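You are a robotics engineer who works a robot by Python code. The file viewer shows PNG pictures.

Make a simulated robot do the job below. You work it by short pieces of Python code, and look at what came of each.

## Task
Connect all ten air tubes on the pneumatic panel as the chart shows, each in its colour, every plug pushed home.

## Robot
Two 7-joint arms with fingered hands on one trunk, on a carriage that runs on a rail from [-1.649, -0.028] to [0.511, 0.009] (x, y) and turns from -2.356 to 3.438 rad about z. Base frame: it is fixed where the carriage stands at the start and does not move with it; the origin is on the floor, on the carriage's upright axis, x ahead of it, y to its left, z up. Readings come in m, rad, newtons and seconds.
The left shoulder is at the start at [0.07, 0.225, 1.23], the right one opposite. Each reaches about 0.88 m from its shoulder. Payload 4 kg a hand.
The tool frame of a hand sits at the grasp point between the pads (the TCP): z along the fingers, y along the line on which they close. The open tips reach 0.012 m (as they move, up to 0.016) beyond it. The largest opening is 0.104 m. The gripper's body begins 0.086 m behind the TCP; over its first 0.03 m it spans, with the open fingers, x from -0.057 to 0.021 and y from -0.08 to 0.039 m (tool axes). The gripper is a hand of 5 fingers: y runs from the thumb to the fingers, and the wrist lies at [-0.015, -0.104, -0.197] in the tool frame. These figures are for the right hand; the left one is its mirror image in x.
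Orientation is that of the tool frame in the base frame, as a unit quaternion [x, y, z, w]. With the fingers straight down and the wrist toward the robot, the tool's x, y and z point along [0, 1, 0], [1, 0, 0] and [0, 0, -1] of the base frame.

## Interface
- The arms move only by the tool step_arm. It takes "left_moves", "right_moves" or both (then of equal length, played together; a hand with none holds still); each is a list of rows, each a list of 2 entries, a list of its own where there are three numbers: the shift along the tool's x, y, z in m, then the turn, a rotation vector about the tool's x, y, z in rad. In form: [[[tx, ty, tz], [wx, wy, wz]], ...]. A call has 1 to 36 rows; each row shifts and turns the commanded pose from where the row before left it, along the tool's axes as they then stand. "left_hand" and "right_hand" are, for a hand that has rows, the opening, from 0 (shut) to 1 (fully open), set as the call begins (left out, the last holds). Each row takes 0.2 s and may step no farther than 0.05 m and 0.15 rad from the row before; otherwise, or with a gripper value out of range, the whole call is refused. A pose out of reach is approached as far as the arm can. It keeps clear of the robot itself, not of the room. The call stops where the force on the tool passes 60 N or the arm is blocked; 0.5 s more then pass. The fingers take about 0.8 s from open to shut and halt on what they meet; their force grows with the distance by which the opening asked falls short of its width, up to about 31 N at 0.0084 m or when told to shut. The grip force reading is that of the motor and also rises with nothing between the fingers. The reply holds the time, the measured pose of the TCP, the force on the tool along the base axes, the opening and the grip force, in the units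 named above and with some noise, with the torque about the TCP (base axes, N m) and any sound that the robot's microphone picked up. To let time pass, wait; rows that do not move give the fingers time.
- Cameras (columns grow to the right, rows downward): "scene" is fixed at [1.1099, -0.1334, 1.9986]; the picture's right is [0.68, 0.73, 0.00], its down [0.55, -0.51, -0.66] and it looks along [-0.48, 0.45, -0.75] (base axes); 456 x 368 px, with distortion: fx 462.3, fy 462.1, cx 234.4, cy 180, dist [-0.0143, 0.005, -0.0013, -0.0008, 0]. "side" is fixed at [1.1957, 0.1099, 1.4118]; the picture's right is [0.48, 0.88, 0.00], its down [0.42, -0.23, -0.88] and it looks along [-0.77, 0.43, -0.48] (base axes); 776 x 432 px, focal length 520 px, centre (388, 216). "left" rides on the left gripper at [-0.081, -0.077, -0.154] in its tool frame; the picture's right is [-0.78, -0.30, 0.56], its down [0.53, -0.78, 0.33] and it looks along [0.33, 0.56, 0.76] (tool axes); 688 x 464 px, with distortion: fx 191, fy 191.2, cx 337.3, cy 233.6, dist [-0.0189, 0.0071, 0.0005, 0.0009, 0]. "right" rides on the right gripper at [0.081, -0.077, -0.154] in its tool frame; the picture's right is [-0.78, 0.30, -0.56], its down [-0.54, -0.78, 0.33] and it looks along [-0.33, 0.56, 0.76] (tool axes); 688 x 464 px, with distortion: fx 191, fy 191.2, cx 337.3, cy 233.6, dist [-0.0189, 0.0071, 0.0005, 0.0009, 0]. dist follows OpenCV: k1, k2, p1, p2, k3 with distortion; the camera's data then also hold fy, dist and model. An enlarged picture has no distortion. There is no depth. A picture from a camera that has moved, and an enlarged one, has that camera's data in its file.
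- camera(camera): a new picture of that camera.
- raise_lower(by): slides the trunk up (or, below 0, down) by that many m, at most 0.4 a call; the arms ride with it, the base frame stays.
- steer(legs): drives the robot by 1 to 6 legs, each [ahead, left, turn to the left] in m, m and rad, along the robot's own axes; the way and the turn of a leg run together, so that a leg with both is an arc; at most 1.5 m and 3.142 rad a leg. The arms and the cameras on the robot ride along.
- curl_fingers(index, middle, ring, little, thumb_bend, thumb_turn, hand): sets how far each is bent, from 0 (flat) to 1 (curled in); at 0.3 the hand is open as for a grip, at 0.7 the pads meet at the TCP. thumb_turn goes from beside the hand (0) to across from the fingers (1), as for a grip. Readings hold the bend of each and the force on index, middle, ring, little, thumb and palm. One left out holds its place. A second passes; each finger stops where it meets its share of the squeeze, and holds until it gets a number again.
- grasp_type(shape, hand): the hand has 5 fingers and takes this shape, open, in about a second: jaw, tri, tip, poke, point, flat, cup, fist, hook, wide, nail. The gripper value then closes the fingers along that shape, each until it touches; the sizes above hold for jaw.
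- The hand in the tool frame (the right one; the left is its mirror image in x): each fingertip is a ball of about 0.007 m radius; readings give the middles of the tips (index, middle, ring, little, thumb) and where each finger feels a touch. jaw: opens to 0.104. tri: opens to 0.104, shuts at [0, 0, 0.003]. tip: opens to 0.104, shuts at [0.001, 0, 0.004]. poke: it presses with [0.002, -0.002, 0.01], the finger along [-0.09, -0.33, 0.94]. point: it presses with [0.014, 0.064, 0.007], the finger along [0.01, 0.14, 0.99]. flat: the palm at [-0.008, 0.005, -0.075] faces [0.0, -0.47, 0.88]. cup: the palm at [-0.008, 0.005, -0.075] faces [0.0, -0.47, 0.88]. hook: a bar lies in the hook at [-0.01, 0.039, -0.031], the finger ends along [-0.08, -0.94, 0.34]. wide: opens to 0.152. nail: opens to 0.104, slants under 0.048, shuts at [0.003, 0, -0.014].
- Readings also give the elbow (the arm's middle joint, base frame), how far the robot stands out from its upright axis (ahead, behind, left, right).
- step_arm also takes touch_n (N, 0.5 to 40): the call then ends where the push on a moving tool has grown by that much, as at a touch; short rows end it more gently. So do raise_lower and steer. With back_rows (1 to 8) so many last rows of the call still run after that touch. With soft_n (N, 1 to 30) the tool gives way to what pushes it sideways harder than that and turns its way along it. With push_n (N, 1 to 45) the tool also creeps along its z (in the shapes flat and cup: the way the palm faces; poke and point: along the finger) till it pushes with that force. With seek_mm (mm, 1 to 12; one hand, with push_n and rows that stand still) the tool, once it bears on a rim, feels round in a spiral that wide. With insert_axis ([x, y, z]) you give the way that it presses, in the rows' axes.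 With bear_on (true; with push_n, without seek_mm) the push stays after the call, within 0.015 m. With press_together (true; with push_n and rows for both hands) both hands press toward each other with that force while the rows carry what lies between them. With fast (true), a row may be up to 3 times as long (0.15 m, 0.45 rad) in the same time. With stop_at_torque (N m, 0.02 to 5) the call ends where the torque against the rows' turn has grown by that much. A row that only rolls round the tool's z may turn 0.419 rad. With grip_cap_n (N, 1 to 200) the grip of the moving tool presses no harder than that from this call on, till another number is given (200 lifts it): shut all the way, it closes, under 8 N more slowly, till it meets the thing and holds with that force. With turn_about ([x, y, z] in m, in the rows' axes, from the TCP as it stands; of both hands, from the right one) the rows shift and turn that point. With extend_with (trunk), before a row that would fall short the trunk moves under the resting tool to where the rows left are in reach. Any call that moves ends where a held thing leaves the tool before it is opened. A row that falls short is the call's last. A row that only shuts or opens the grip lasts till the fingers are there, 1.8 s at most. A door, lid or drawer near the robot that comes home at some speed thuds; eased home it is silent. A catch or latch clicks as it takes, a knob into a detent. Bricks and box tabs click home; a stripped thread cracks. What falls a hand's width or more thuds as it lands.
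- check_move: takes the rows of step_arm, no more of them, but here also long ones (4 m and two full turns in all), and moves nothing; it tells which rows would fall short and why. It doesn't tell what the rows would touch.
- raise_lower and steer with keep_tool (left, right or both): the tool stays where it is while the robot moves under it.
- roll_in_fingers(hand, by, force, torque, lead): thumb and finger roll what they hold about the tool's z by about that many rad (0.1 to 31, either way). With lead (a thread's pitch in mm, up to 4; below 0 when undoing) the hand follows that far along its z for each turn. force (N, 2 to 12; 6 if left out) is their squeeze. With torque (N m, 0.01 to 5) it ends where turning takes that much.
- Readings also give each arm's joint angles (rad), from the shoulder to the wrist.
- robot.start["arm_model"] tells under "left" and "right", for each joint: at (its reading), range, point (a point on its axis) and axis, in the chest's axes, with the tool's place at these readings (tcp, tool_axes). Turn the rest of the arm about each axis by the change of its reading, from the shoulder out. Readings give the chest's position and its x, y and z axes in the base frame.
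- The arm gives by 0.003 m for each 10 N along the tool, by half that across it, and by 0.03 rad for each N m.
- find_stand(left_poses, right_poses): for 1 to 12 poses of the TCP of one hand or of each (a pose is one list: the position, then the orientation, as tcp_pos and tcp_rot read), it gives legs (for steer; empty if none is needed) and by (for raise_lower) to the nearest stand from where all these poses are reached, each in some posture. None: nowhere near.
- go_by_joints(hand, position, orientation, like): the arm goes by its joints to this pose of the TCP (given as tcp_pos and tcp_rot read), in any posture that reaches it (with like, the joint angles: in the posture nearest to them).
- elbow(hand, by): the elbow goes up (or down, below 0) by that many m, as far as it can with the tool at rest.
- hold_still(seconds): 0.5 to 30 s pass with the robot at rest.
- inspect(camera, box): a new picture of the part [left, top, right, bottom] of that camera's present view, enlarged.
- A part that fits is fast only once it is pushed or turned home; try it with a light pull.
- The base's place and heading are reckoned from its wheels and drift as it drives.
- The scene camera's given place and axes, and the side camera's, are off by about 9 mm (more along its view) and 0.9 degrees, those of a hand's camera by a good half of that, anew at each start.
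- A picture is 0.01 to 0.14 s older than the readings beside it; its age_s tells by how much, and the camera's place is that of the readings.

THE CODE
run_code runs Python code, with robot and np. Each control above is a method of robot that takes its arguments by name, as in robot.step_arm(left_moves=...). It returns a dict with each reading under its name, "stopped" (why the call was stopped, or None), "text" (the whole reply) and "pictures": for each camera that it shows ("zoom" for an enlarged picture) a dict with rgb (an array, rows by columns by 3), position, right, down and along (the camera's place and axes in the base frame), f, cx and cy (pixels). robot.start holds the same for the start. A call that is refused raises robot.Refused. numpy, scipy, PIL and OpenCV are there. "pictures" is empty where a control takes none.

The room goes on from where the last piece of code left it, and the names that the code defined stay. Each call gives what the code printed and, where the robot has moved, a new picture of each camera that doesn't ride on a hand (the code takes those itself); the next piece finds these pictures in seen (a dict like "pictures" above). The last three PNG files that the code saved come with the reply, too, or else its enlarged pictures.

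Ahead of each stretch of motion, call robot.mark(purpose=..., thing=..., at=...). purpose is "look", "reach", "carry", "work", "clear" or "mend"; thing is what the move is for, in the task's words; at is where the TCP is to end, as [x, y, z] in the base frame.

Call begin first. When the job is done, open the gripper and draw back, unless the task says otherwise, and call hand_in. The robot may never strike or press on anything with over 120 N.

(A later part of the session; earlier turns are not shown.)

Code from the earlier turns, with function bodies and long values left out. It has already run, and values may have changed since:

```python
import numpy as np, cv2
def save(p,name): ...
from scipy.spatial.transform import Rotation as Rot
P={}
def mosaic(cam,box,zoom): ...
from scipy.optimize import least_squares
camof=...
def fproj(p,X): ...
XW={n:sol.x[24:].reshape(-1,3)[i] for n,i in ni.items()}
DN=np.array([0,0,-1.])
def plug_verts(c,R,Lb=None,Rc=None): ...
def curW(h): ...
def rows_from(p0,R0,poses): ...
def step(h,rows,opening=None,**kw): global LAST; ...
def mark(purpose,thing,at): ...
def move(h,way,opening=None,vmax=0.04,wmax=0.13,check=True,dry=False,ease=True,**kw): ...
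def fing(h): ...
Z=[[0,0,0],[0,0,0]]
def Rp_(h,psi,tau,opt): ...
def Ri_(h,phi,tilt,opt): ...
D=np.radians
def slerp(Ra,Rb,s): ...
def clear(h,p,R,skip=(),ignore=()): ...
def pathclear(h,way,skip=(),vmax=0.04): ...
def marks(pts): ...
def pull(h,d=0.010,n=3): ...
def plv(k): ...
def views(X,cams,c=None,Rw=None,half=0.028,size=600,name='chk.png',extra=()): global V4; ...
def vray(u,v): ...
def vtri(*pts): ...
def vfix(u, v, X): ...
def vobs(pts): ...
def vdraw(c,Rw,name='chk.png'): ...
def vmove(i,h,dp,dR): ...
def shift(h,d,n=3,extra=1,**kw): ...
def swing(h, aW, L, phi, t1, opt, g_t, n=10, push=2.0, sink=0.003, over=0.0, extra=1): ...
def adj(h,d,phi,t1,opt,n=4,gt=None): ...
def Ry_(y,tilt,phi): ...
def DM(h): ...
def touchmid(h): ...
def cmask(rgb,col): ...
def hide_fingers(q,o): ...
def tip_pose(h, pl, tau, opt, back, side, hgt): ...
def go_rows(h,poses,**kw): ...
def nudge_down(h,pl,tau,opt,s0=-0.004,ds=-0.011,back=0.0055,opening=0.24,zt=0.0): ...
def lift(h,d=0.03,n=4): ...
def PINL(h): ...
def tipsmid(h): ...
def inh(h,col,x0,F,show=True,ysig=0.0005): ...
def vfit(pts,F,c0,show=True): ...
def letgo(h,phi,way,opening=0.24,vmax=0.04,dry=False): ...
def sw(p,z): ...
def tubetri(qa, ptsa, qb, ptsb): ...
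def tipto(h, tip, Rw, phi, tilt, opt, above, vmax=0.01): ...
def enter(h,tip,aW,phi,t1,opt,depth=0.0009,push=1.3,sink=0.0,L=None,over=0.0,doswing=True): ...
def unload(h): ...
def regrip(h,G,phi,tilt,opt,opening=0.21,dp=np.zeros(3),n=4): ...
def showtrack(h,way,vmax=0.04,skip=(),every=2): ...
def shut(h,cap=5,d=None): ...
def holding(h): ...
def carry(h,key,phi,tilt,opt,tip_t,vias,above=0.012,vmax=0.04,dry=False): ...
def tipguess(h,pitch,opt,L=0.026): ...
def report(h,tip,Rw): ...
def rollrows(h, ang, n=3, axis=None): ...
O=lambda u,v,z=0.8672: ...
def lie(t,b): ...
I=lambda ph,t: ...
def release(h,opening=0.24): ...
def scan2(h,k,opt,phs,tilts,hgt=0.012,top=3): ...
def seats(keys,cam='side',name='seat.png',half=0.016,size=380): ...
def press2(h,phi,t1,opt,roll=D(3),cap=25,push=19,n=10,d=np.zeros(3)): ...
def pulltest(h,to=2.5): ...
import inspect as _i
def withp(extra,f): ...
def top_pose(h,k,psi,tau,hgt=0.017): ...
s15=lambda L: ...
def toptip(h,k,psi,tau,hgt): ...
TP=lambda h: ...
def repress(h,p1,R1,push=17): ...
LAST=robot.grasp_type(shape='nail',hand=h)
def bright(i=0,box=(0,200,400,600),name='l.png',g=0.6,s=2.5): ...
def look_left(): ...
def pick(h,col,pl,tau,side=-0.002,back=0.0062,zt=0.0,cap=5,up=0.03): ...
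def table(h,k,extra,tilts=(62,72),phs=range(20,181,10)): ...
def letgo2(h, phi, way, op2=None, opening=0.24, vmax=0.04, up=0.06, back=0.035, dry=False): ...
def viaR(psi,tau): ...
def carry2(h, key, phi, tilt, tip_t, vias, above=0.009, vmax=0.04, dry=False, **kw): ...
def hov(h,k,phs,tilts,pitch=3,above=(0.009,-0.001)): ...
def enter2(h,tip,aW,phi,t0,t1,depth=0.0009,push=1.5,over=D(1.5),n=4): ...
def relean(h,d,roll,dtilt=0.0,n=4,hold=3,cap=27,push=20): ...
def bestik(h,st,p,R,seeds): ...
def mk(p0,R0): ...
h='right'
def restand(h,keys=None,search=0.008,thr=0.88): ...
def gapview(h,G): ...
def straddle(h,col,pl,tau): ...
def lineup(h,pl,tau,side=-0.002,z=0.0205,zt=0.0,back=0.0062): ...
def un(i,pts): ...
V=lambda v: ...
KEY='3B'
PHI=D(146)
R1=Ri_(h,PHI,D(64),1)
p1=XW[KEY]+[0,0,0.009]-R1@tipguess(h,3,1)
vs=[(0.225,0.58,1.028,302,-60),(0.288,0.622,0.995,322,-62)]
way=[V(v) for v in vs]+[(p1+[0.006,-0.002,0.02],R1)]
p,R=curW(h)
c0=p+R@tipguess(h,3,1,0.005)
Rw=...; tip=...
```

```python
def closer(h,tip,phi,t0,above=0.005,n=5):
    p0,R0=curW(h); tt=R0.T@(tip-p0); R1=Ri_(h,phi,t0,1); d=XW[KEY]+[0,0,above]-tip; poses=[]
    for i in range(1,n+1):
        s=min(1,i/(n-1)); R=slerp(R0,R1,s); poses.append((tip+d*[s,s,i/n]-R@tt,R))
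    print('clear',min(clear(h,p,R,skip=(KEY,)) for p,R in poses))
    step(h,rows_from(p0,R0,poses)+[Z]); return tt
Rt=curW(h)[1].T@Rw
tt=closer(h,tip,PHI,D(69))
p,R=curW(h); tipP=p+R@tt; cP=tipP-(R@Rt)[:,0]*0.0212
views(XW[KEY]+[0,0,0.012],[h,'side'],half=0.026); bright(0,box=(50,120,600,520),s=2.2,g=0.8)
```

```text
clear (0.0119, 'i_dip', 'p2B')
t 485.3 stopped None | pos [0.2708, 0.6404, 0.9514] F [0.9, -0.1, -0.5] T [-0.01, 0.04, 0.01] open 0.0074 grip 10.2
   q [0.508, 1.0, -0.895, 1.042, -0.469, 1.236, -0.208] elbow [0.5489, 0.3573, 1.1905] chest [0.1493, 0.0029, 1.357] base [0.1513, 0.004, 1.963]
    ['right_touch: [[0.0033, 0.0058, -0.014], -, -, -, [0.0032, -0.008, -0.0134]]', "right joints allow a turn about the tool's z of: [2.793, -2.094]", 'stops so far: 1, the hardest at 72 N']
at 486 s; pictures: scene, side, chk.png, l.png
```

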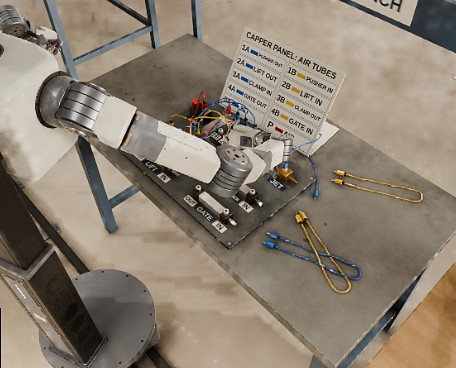

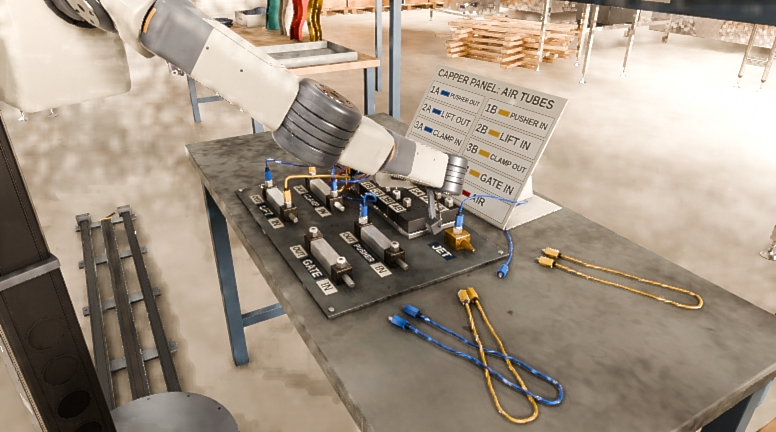

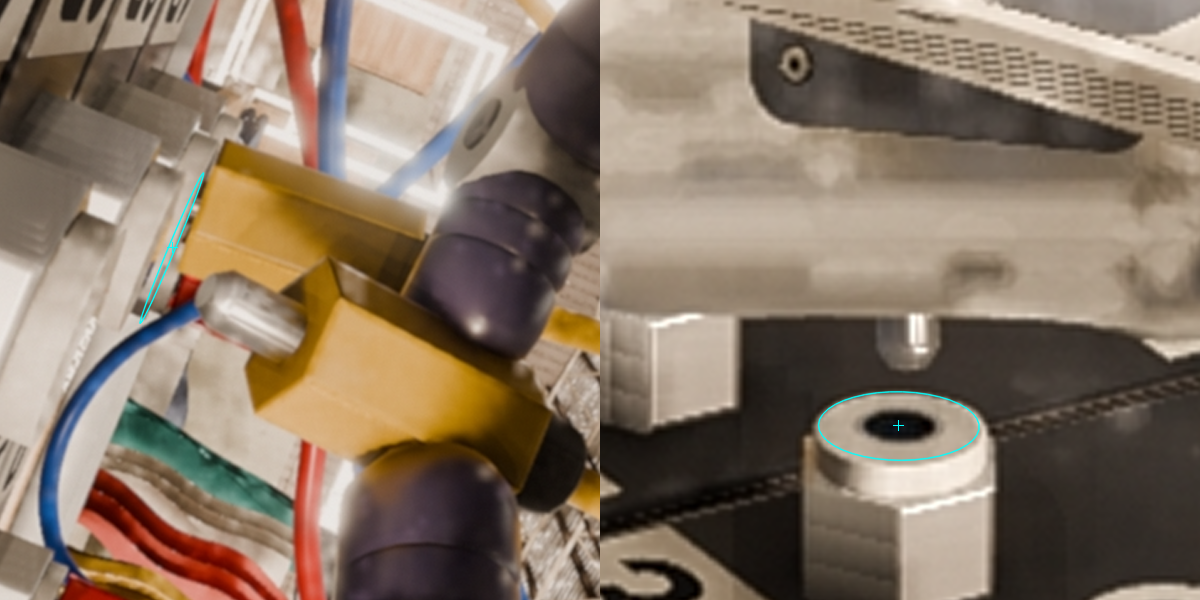

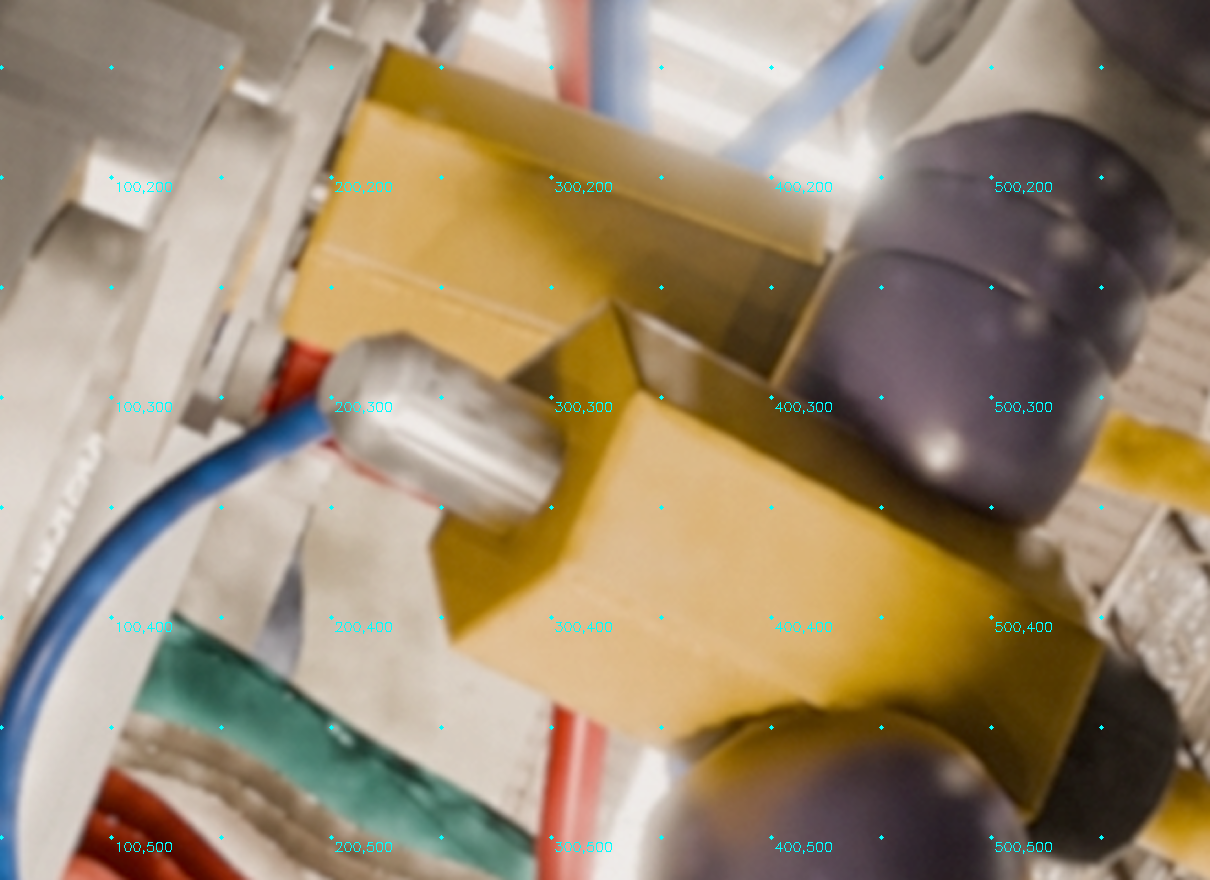

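```python
vfix(151,250,XW[KEY]); vfix(899,426,XW[KEY])
cW,Rw,tip=vfit([('tip',196,291),('front',329,256),('front',341,298),('front',303,378.6),('front',255.4,411),('front',245,367),('front',281,291),('rear',550,411),('rear',518.6,493),('tip',909,370)],R@Rt,cP)
report(h,tip,Rw); print(((tipP-XW[KEY])*1000).round(1)); vtri((196,291),(909,370))-XW[KEY]
```

```text
res [[0.6, -0.3], [-0.1, -0.5], [0.0, -0.2], [-0.1, 0.3], [-0.4, 0.5], [-0.4, 0.1], [-0.3, -0.3], [0.6, 0.0], [0.2, 0.1], [0.0, -0.6]]
tip-port [-0.8  1.4  5.4] a [ 0.328 -0.131 -0.936] lean 20.7
L 0.0272 pinch off axis [-0.0011  0.0013 -0.0006] a_t [ 0.997 -0.072  0.007] pitch 0.4 corner in tool [-0.07 -0.94  0.33]
[0.9 1.6 5.3]
tri [0.2904 0.6303 0.9277] [0.3 0.3]
at 486 s; pictures: chk.png
```

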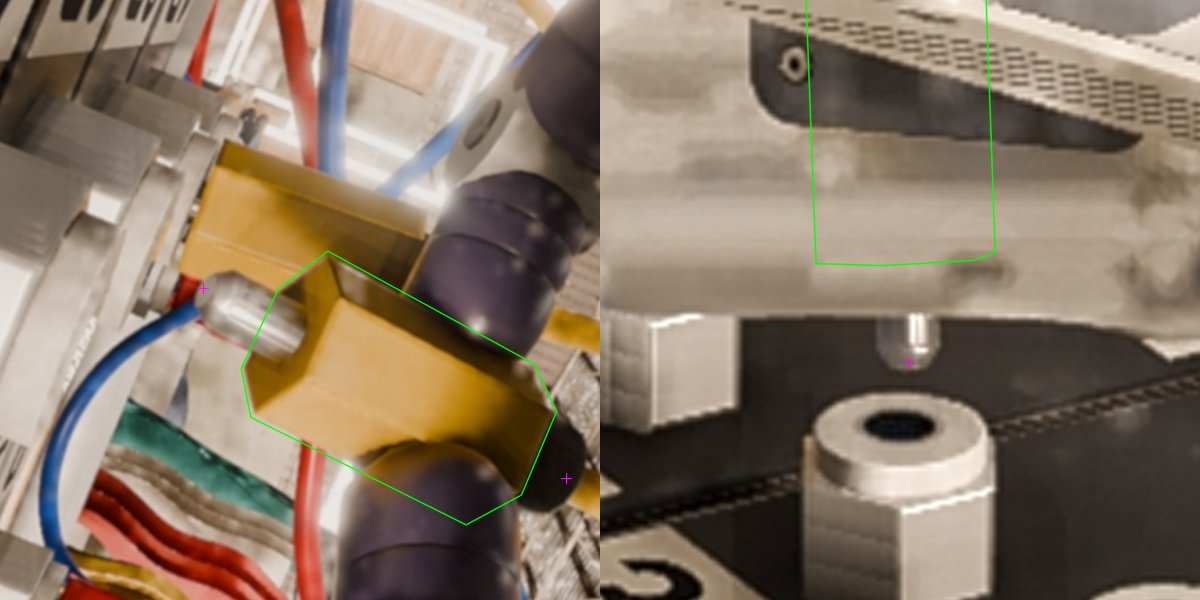

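```python
exec(_i.getsource(swing).replace("step(h,rows_from(p0,R0,poses)+[Z]*extra,push_n=push,","step(h,rows_from(p0,R0,poses)+[Z]*extra,opening=0,grip_cap_n=5,push_n=push,"))
tip=XW[KEY]+np.array([-0.0003,0.0014,0.0051])
enter(h,tip,Rw[:,0],PHI,D(72),1,push=1.5,over=D(1.5))
views(XW[KEY]+[0,0,0.012],[h,'side'],half=0.026)
```

```text
t 486.5 stopped None | pos [0.2706, 0.6389, 0.9457] F [-1.4, 0.8, 2.9] T [-0.01, -0.01, 0.04] open 0.0074 grip 10.0
   q [0.503, 0.991, -0.894, 1.03, -0.468, 1.241, -0.222] elbow [0.5434, 0.3551, 1.187] chest [0.149, 0.0027, 1.3571] base [0.1513, 0.004, 1.963]
    ['right_touch: [[0.003, 0.0052, -0.0136], -, -, -, [0.0037, -0.008, -0.0143]]', "right joints allow a turn about the tool's z of: [2.793, -2.094]", 'stops so far: 1, the hardest at 72 N']
clear (0.0126, 'i_dip', 'p2B')
t 488.1 stopped None | pos [0.2805, 0.6354, 0.9474] F [-1.4, 0.1, 2.1] T [-0.02, -0.03, -0.02] open 0.008 grip 5.1
   q [0.461, 0.997, -0.866, 1.019, -0.424, 1.267, -0.276] elbow [0.549, 0.3506, 1.1864] chest [0.1487, 0.0028, 1.357] base [0.1513, 0.004, 1.963]
    ['right_touch: [[0.0043, 0.0054, -0.0139], -, -, -, [0.0034, -0.0075, -0.0137]]', "right joints allow a turn about the tool's z of: [2.967, -2.094]", 'stops so far: 1, the hardest at 72 N']
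   tips [0.0037, 0.01, -0.0137] [0.0032, -0.0144, -0.0151] ff [5.8, 0.0, 0.0, 0.0, 5.0, 0.0] tipsW [[0.2842, 0.6204, 0.9482], [0.2989, 0.6399, 0.9489]]
pinch rel port [-0.0011  0.0012  0.0256]
at 488 s; pictures: scene, side, chk.png
```

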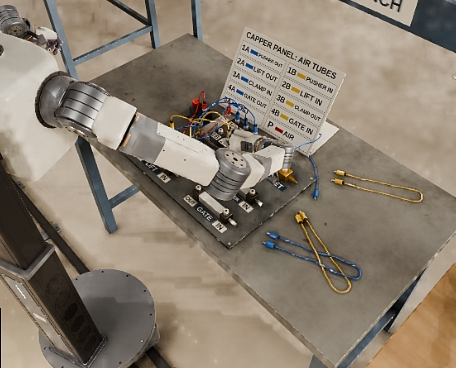

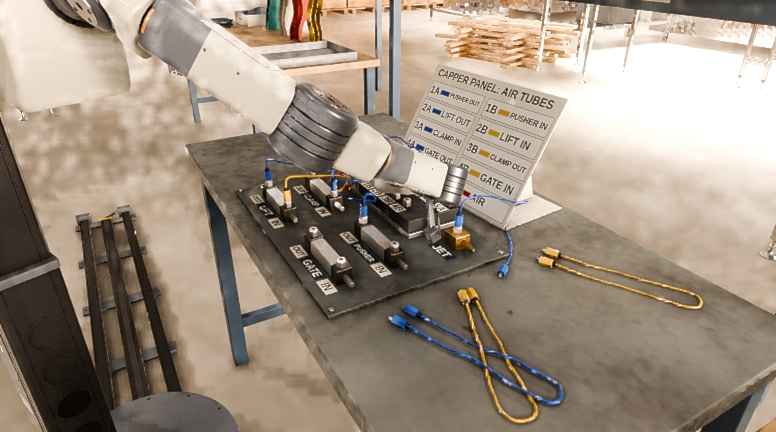

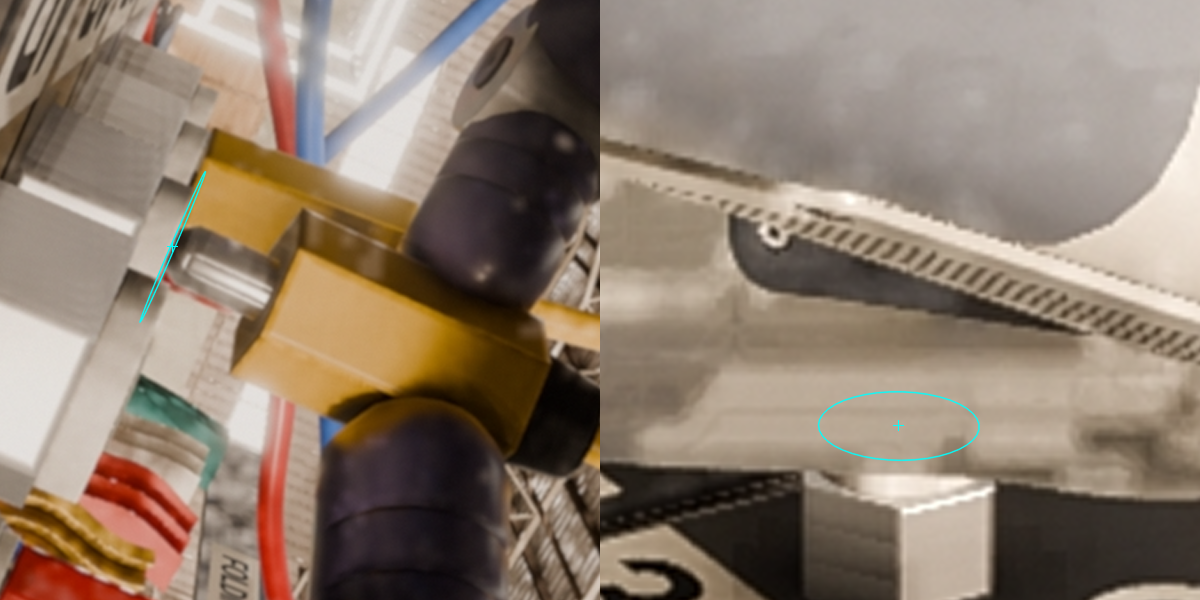

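```python
views(XW[KEY]+[0,0,0.012],[h,'scene'],half=0.026); bright(0,box=(50,120,600,520),s=2.2,g=0.7); print(V4['qs'][0]['position'])
```

```text
[0.4643 0.6014 0.9183]
at 488 s; pictures: chk.png, l.png
```

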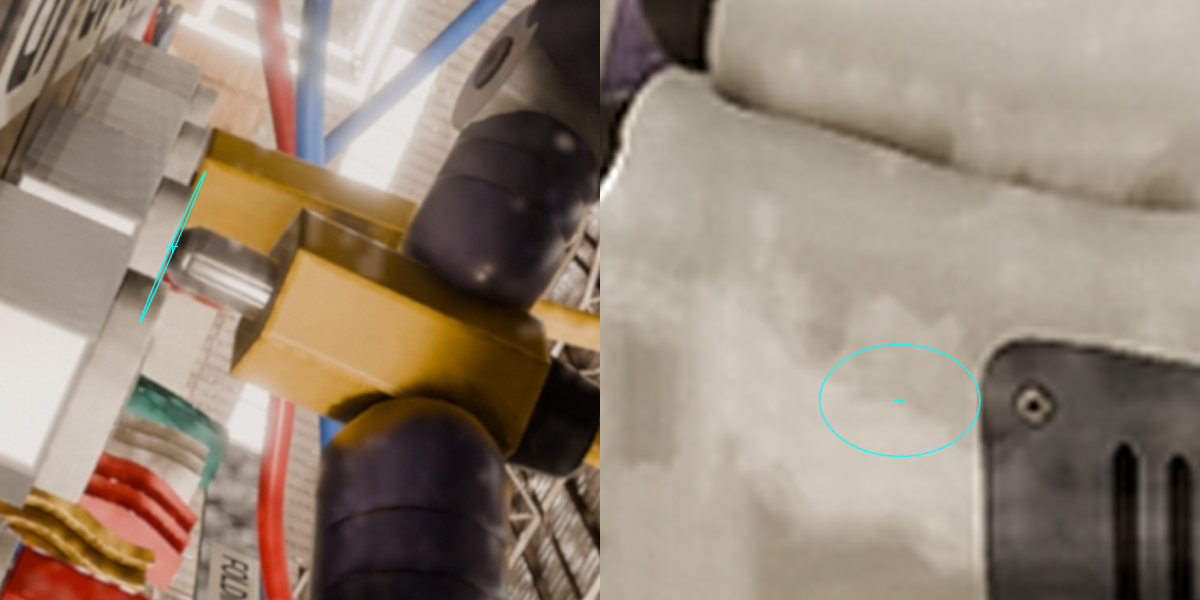

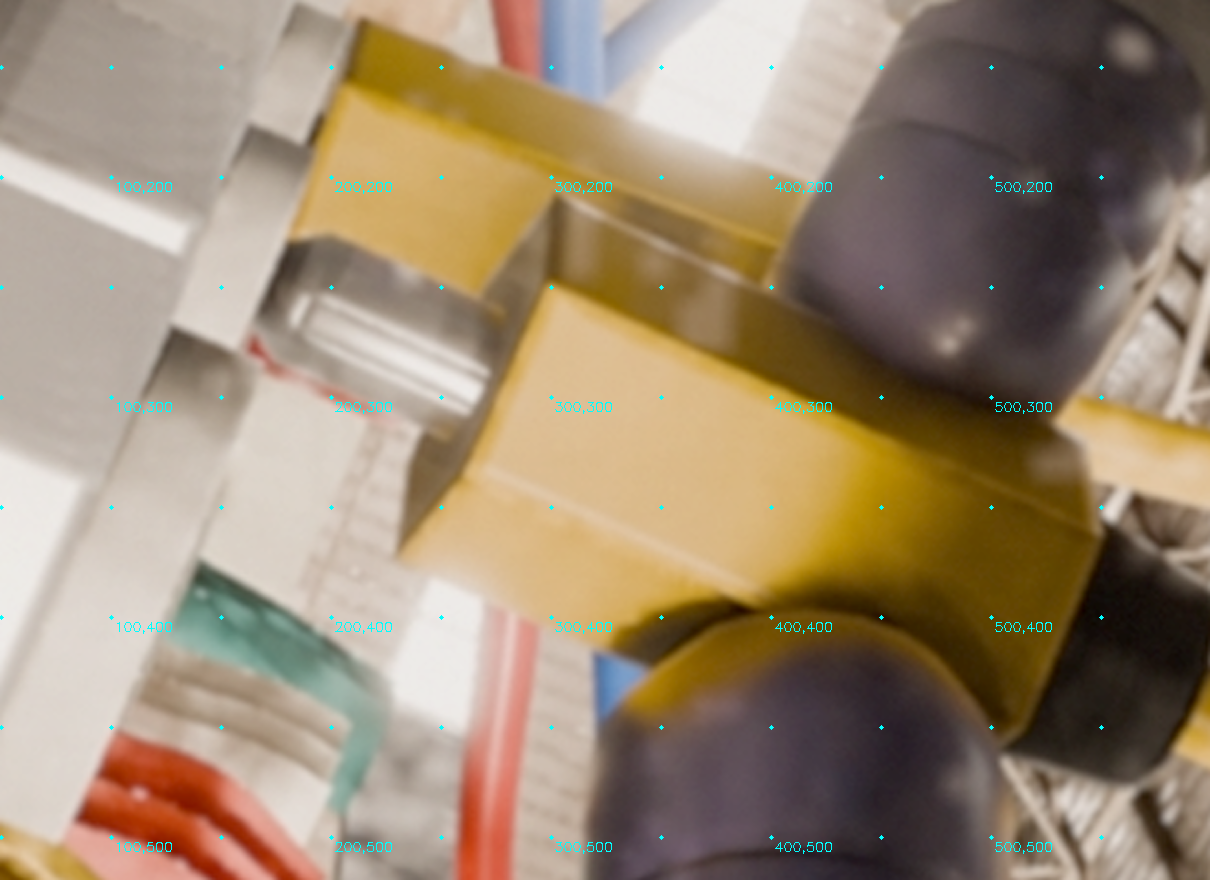

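```python
def nudge(h,d,push=2.0,n=2,hold=2):
    p0,R0=curW(h); v=[float(x) for x in R0.T@np.array(d)/n]
    step(h,[[v,[0,0,0]]]*n+[Z]*hold,push_n=push,insert_axis=[float(v) for v in R0.T@DN]); print('moved',((curW(h)[0]-p0)*1000).round(1))
nudge(h,[-0.0012,0.0012,0])
views(XW[KEY]+[0,0,0.012],[h,'side'],half=0.026); bright(0,box=(50,120,600,520),s=2.2,g=0.7)
```

```text
t 489.2 stopped None | pos [0.2804, 0.636, 0.9472] F [-0.1, -0.7, 0.2] T [-0.01, 0.02, -0.03] open 0.0083 grip 4.9
   q [0.468, 0.993, -0.867, 1.012, -0.429, 1.267, -0.274] elbow [0.5467, 0.3477, 1.1846] chest [0.149, 0.0027, 1.357] base [0.1513, 0.004, 1.963]
    ['right_touch: [[0.0037, 0.0063, -0.0141], -, -, -, [0.0045, -0.0081, -0.0136]]', "right joints allow a turn about the tool's z of: [2.967, -2.094]", 'stops so far: 1, the hardest at 72 N']
moved [-0.1  0.6 -0.2]
at 489 s; pictures: scene, side, chk.png, l.png
```

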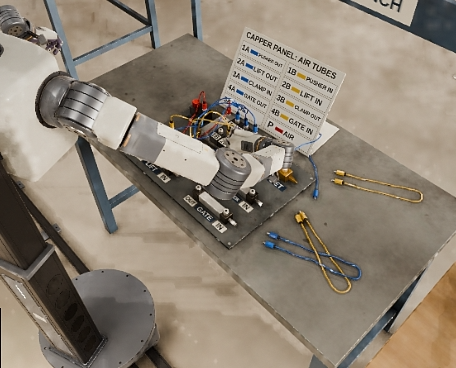

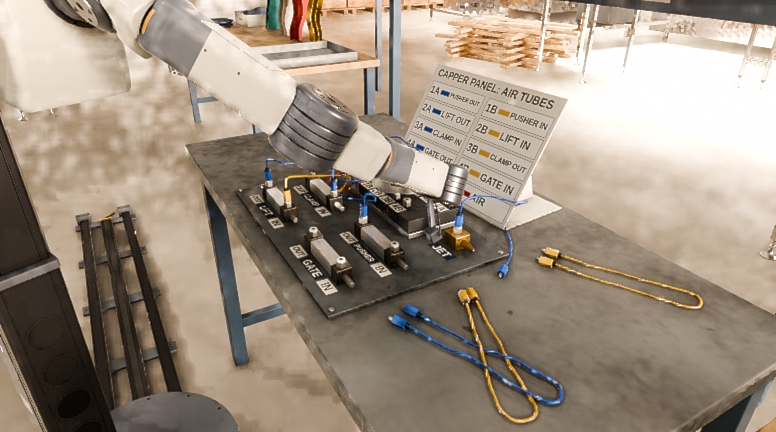

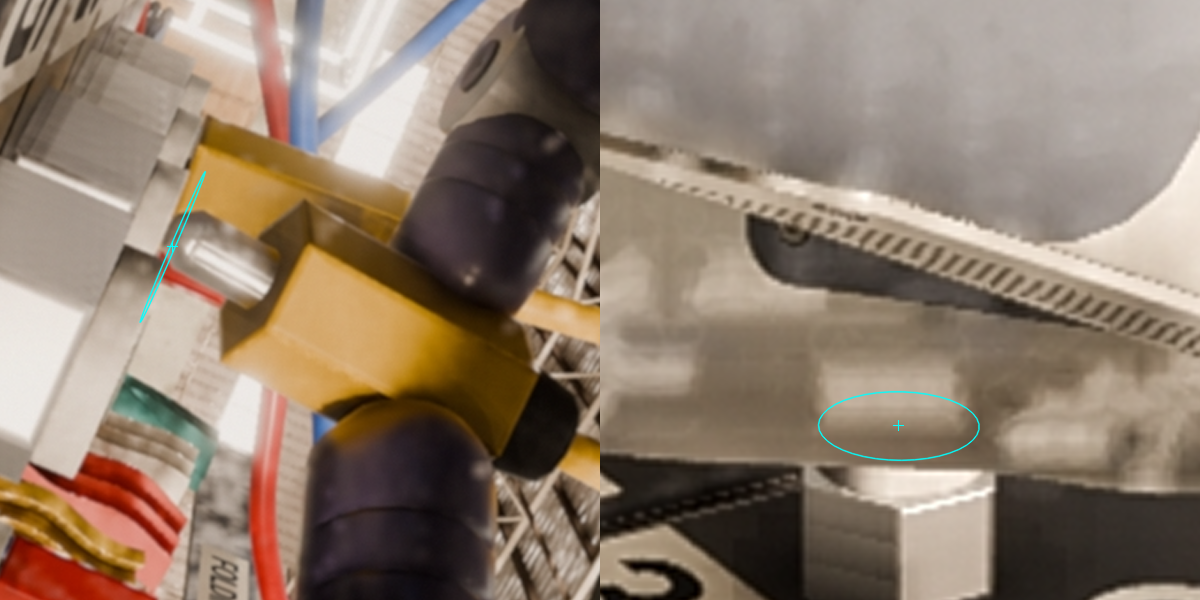

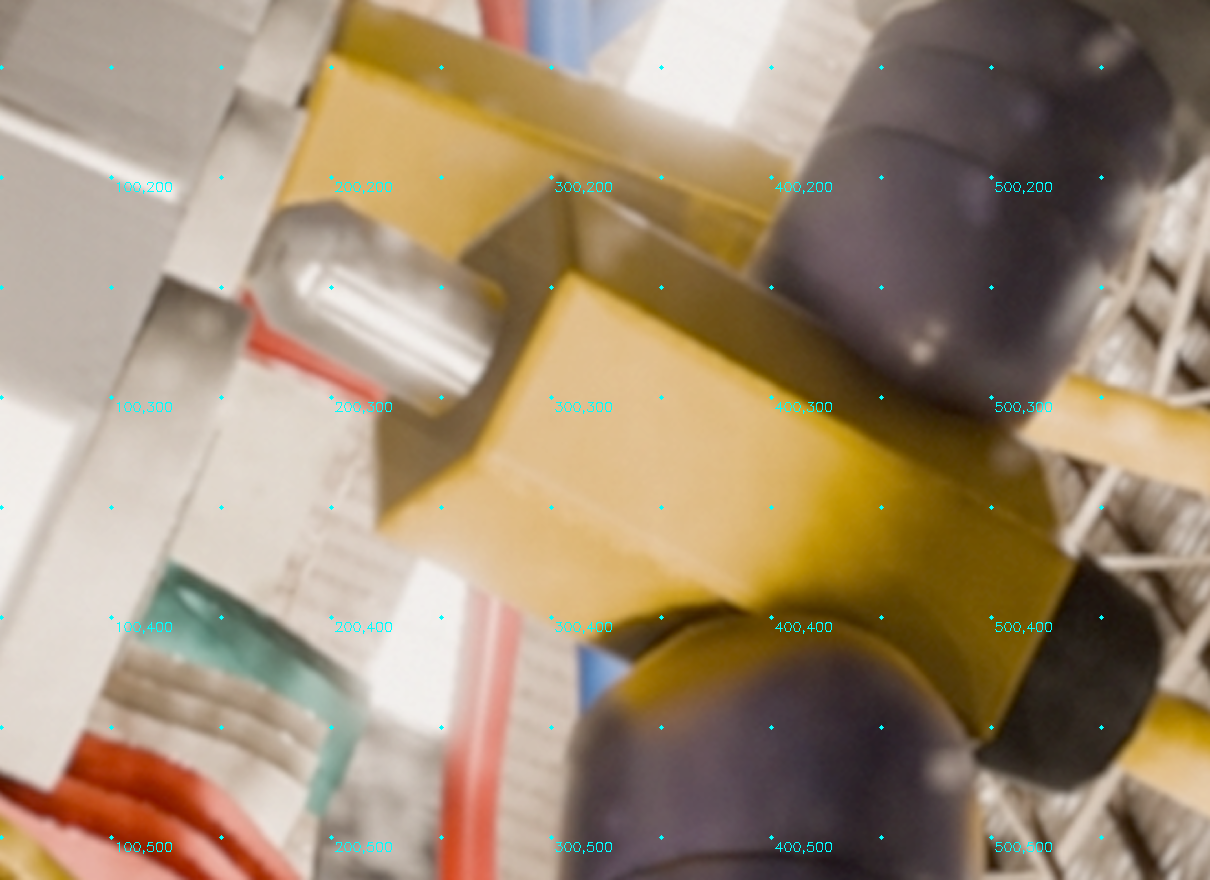

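```python
def pinchfit(h,pts,R0w,L=0.0272,off=np.zeros(3),sig=0.0007):
    # plug's pose with its axis through the pinch
    p,R=curW(h); g=p+R@touchmid(h)-off; obs=vobs(pts)
    def pose(x):
        Rw=Rot.from_rotvec(x[3:6]).as_matrix()@R0w; return g+x[:3]+Rw[:,0]*(L-0.0212),Rw
    def res(x):
        c,Rw=pose(x); Vv=plug_verts(c,Rw); r=[]
        for q,kind,uv in obs:
            X={'tip':c+Rw[:,0]*0.0212,'front':Vv[:6],'rear':Vv[6:]}[kind]
            X=c+(X-c)*x[6]; d=fproj(q,X)-uv; d=d[np.argmin(np.linalg.norm(d,axis=1))]
            r+=list(d*((c-q['position'])@q['along'])/q['f']/0.0003)
        return np.r_[r,x[:3]/sig,x[3:6]/0.5,(x[6]-1.02)/0.03]
    so=least_squares(res,np.r_[np.zeros(6),1.0],x_scale=[0.001]*3+[0.05]*4,loss='soft_l1'); c,Rw=pose(so.x); tip=c+Rw[:,0]*0.0212*so.x[6]
    print('res',(so.fun[:-7].reshape(-1,2)*0.3).round(1).tolist(),'shift',(so.x[:3]*1000).round(1),'k',so.x[6].round(3))
    print('tip-port',((tip-XW[KEY])*1000).round(1),'a',Rw[:,0].round(3),'lean',np.degrees(np.arccos(-Rw[2,0])).round(1)); vdraw(c,Rw); return c,Rw,tip
b2v=lambda x,y,box=(50,120),s=2.2:(box[0]+x/s-0.5,box[1]+y/s-0.5)
vfix(*b2v(305-0.345*180,110+0.94*180),XW[KEY])
pts=[('front',)+b2v(*w) for w in [(562,177),(573,273),(476,455),(380,530),(378,410),(462,260)]]+[('rear',)+b2v(*w) for w in [(1078,558),(985,742)]]+[('tip',)+b2v(255,243)]
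cW,Rw,tip=pinchfit(h,pts,curW(h)[1]@Rt,off=np.array([-0.0008,0.0012,-0.0004]))
```

```text
res [[0.1, -0.3], [-0.0, -0.1], [-0.1, 0.2], [-0.3, 0.2], [-0.2, 0.7], [0.2, -0.3], [-0.1, -0.1], [0.0, -0.1], [0.7, -0.1]] shift [0.1 0.8 1.2] k 0.977
tip-port [ 5.1 -2.5  0.3] a [ 0.195 -0.131 -0.972] lean 13.6
at 489 s; pictures: chk.png
```

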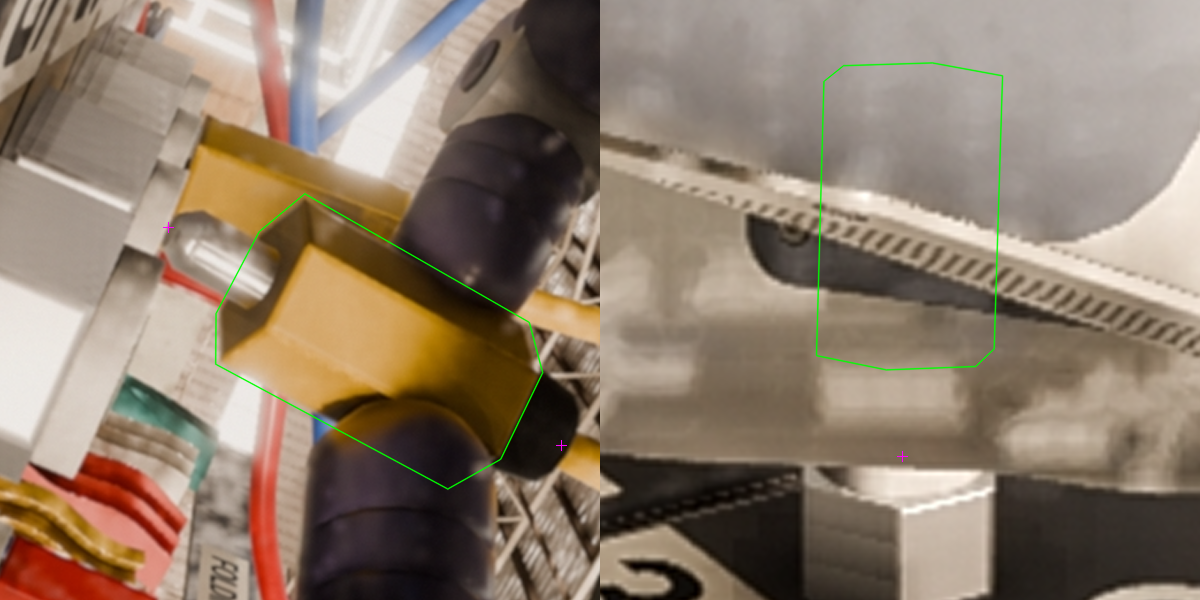

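```python
Rt=curW(h)[1].T@Rw
p0,R0=curW(h); d=np.array([-0.0057,0.0026,0])
mark('mend','plug into port '+KEY,p0+d)
step(h,[[[float(x) for x in R0.T@v],[0,0,0]] for v in (np.array([0,0,0.0016]),d/2,d/2)]+[Z],opening=0,grip_cap_n=8); print(((curW(h)[0]-p0)*1000).round(1))
views(XW[KEY]+[0,0,0.012],[h,'side'],half=0.026); bright(0,box=(50,120,600,520),s=2.2,g=0.7)
```

```text
t 490.4 stopped None | pos [0.2742, 0.6394, 0.9468] F [0.7, -0.1, -0.4] T [0.0, 0.02, -0.01] open 0.0077 grip 8.2
   q [0.476, 0.984, -0.869, 1.012, -0.436, 1.262, -0.267] elbow [0.5432, 0.352, 1.1815] chest [0.1491, 0.0031, 1.357] base [0.1513, 0.004, 1.963]
    ['right_touch: [[0.0034, 0.0054, -0.0142], -, -, -, [0.0037, -0.0078, -0.0151]]', "right joints allow a turn about the tool's z of: [2.967, -2.094]", 'stops so far: 1, the hardest at 72 N']
[-6.2  3.4 -0.4]
at 490 s; pictures: scene, side, chk.png, l.png
```

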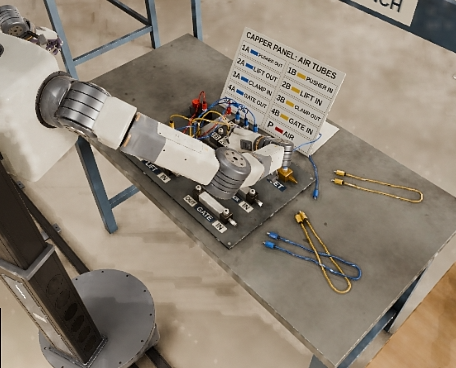

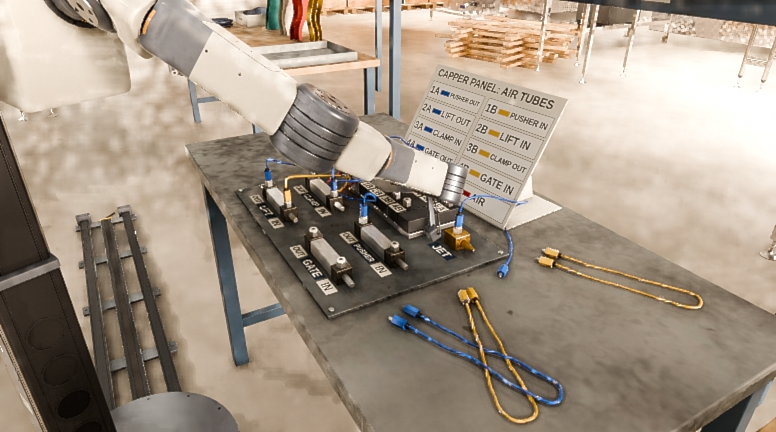

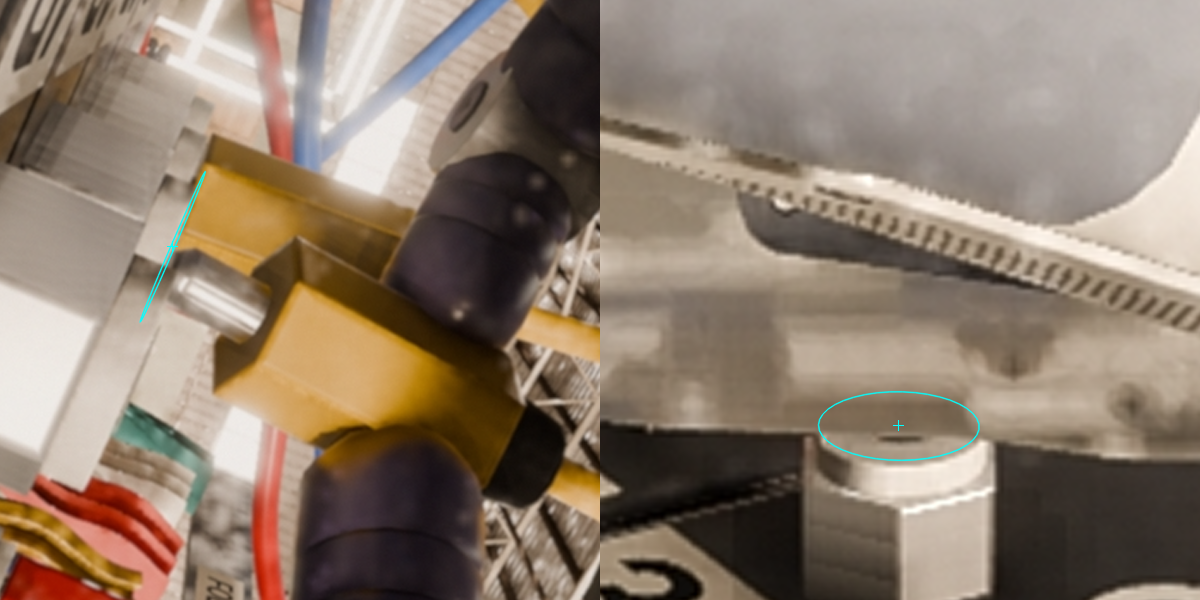

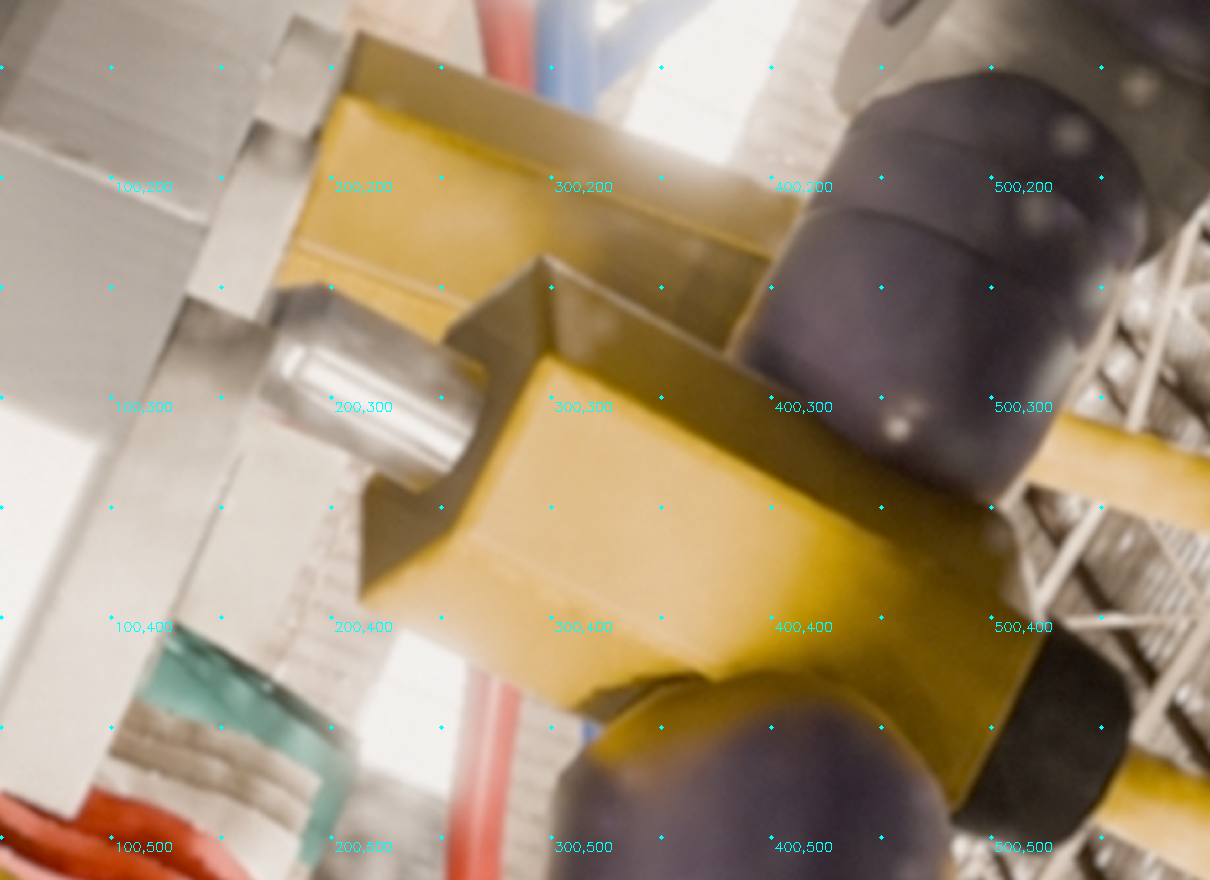

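```python
mark('work','plug into port '+KEY,curW(h)[0]+[0.005,-0.003,-0.004])
shift(h,[0,-0.0003,-0.002],2,extra=1)
F=np.array(LAST[h+'_wrist_force']); print(F)
aW=(curW(h)[1]@Rt)[:,0]; print(aW)
swing(h,aW,0.0265,PHI,D(72),1,touchmid(h),n=4,push=2.0,sink=0.001,over=0.0)
views(XW[KEY]+[0,0,0.012],[h,'side'],half=0.026); bright(0,box=(50,120,600,520),s=2.2,g=0.7)
```

```text
t 491.2 stopped None | pos [0.2742, 0.6392, 0.9463] F [-0.6, -0.6, 0.6] T [-0.01, -0.01, -0.03] open 0.0076 grip 7.6
   q [0.476, 0.981, -0.869, 1.009, -0.436, 1.264, -0.269] elbow [0.5443, 0.3497, 1.1849] chest [0.1493, 0.0028, 1.357] base [0.1513, 0.004, 1.963]
    ['right_touch: [[0.0025, 0.0052, -0.0138], -, -, -, [0.0035, -0.0076, -0.0147]]', "right joints allow a turn about the tool's z of: [2.967, -2.094]", 'stops so far: 1, the hardest at 72 N']
[-0.6 -0.6  0.6]
[ 0.1925 -0.13   -0.9727]
clear (0.0154, 'i_dip', 'p2B')
t 492.7 stopped None | pos [0.2777, 0.6341, 0.9459] F [-1.5, 0.8, 1.0] T [0.02, 0.0, 0.01] open 0.0076 grip 4.5
   q [0.468, 0.993, -0.867, 1.018, -0.438, 1.267, -0.279] elbow [0.5461, 0.3538, 1.1866] chest [0.1489, 0.0031, 1.357] base [0.1513, 0.004, 1.963]
    ['right_touch: [[0.002, 0.0047, -0.0146], -, -, -, [0.0051, -0.0091, -0.0134]]', "right joints allow a turn about the tool's z of: [2.967, -2.094]", 'stops so far: 1, the hardest at 72 N']
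   tips [0.0028, 0.0097, -0.0144] [0.0027, -0.0138, -0.0148] ff [5.3, 0.1, 0.0, 0.0, 6.3, 0.0] tipsW [[0.282, 0.6192, 0.9477], [0.2954, 0.6385, 0.948]]
pinch rel port [-0.0035 -0.0002  0.0245]
at 493 s; pictures: scene, side, chk.png, l.png
```

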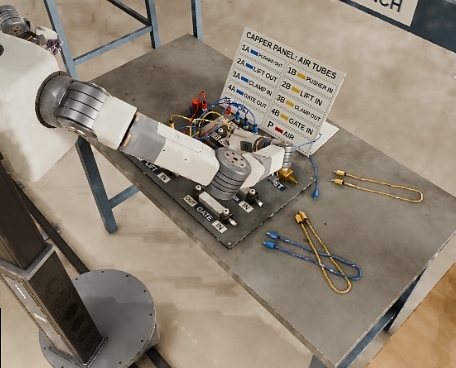

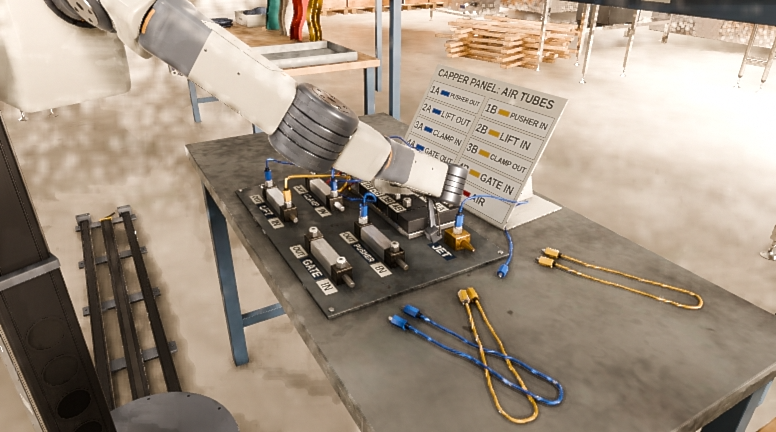

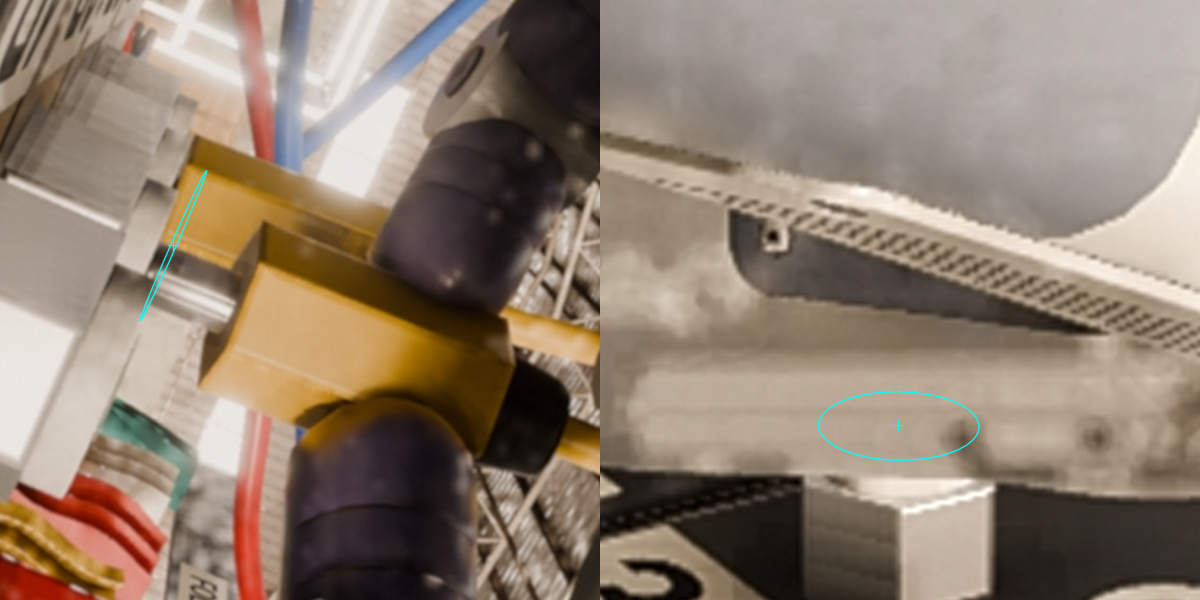

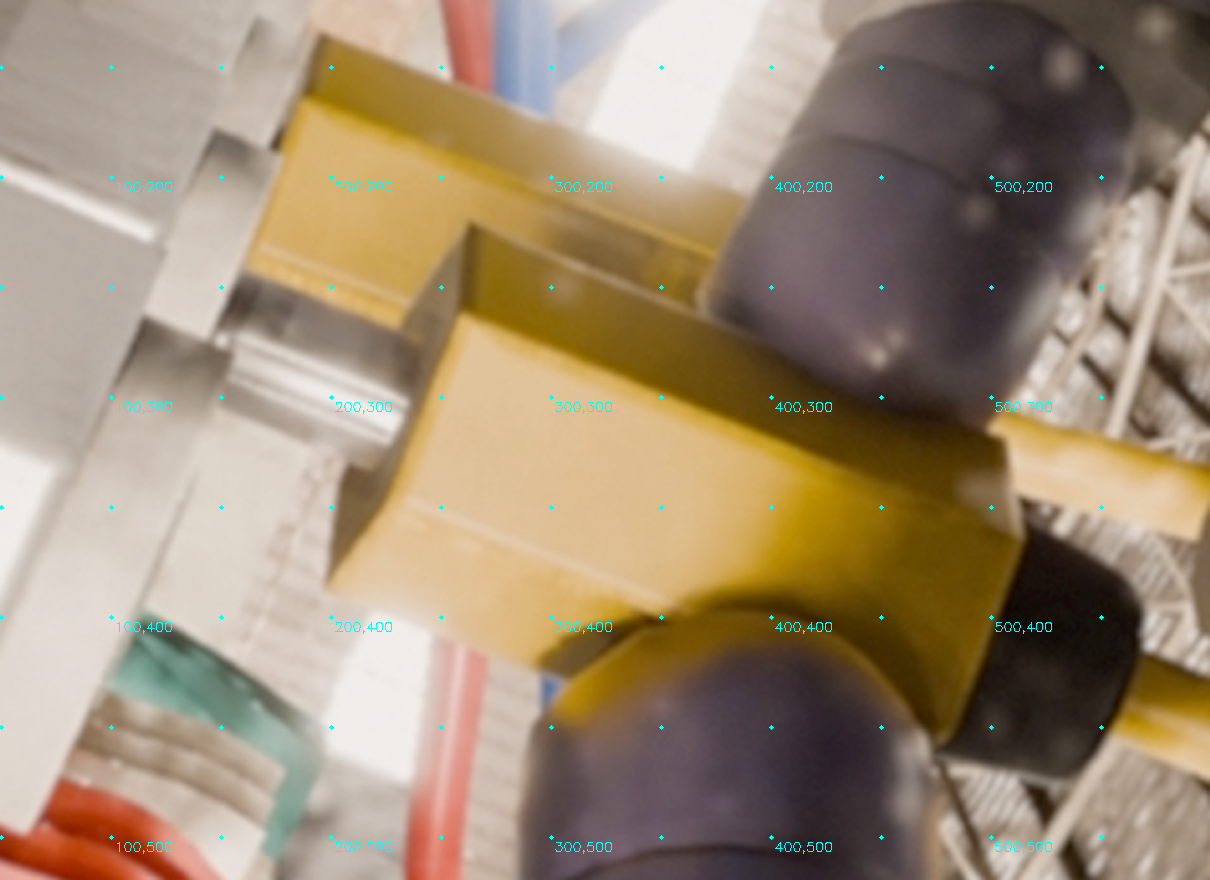

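```python
snap=press2(h,PHI,D(71),1,roll=D(5),d=np.array([0.0016,-0.0003,0])); print(snap)
views(XW[KEY]+[0,0,0.012],[h,'side'],half=0.026); bright(0,box=(50,120,600,520),s=2.2,g=0.7)
```

```text
clear at home (0.0105, 'wrist', 'pJET')
t 494.9 stopped None | pos [0.279, 0.6349, 0.9347] F [-2.7, -0.2, 17.8] T [-0.1, -0.15, -0.02] open 0.0056 grip 24.7
   q [0.501, 0.922, -0.878, 0.871, -0.421, 1.374, -0.25] elbow [0.5303, 0.3592, 1.1742] chest [0.147, -0.0003, 1.3575] base [0.1513, 0.004, 1.963]
    ['right_touch: [[0.0048, 0.0059, -0.0133], -, -, -, [0.0017, -0.0081, -0.0128]]', "right joints allow a turn about the tool's z of: [2.967, -2.269]", 'heard: snap', 'stops so far: 1, the hardest at 72 N']
   tips [0.0023, 0.0091, -0.0144] [0.0007, -0.0128, -0.0146] ff [24.3, 0.0, 0.1, 0.0, 24.0, 0.1] tipsW [[0.2835, 0.6208, 0.9379], [0.2956, 0.6391, 0.9375]]
moved [  1.3   0.8 -11.2]
True
at 495 s; pictures: scene, side, chk.png, l.png
```

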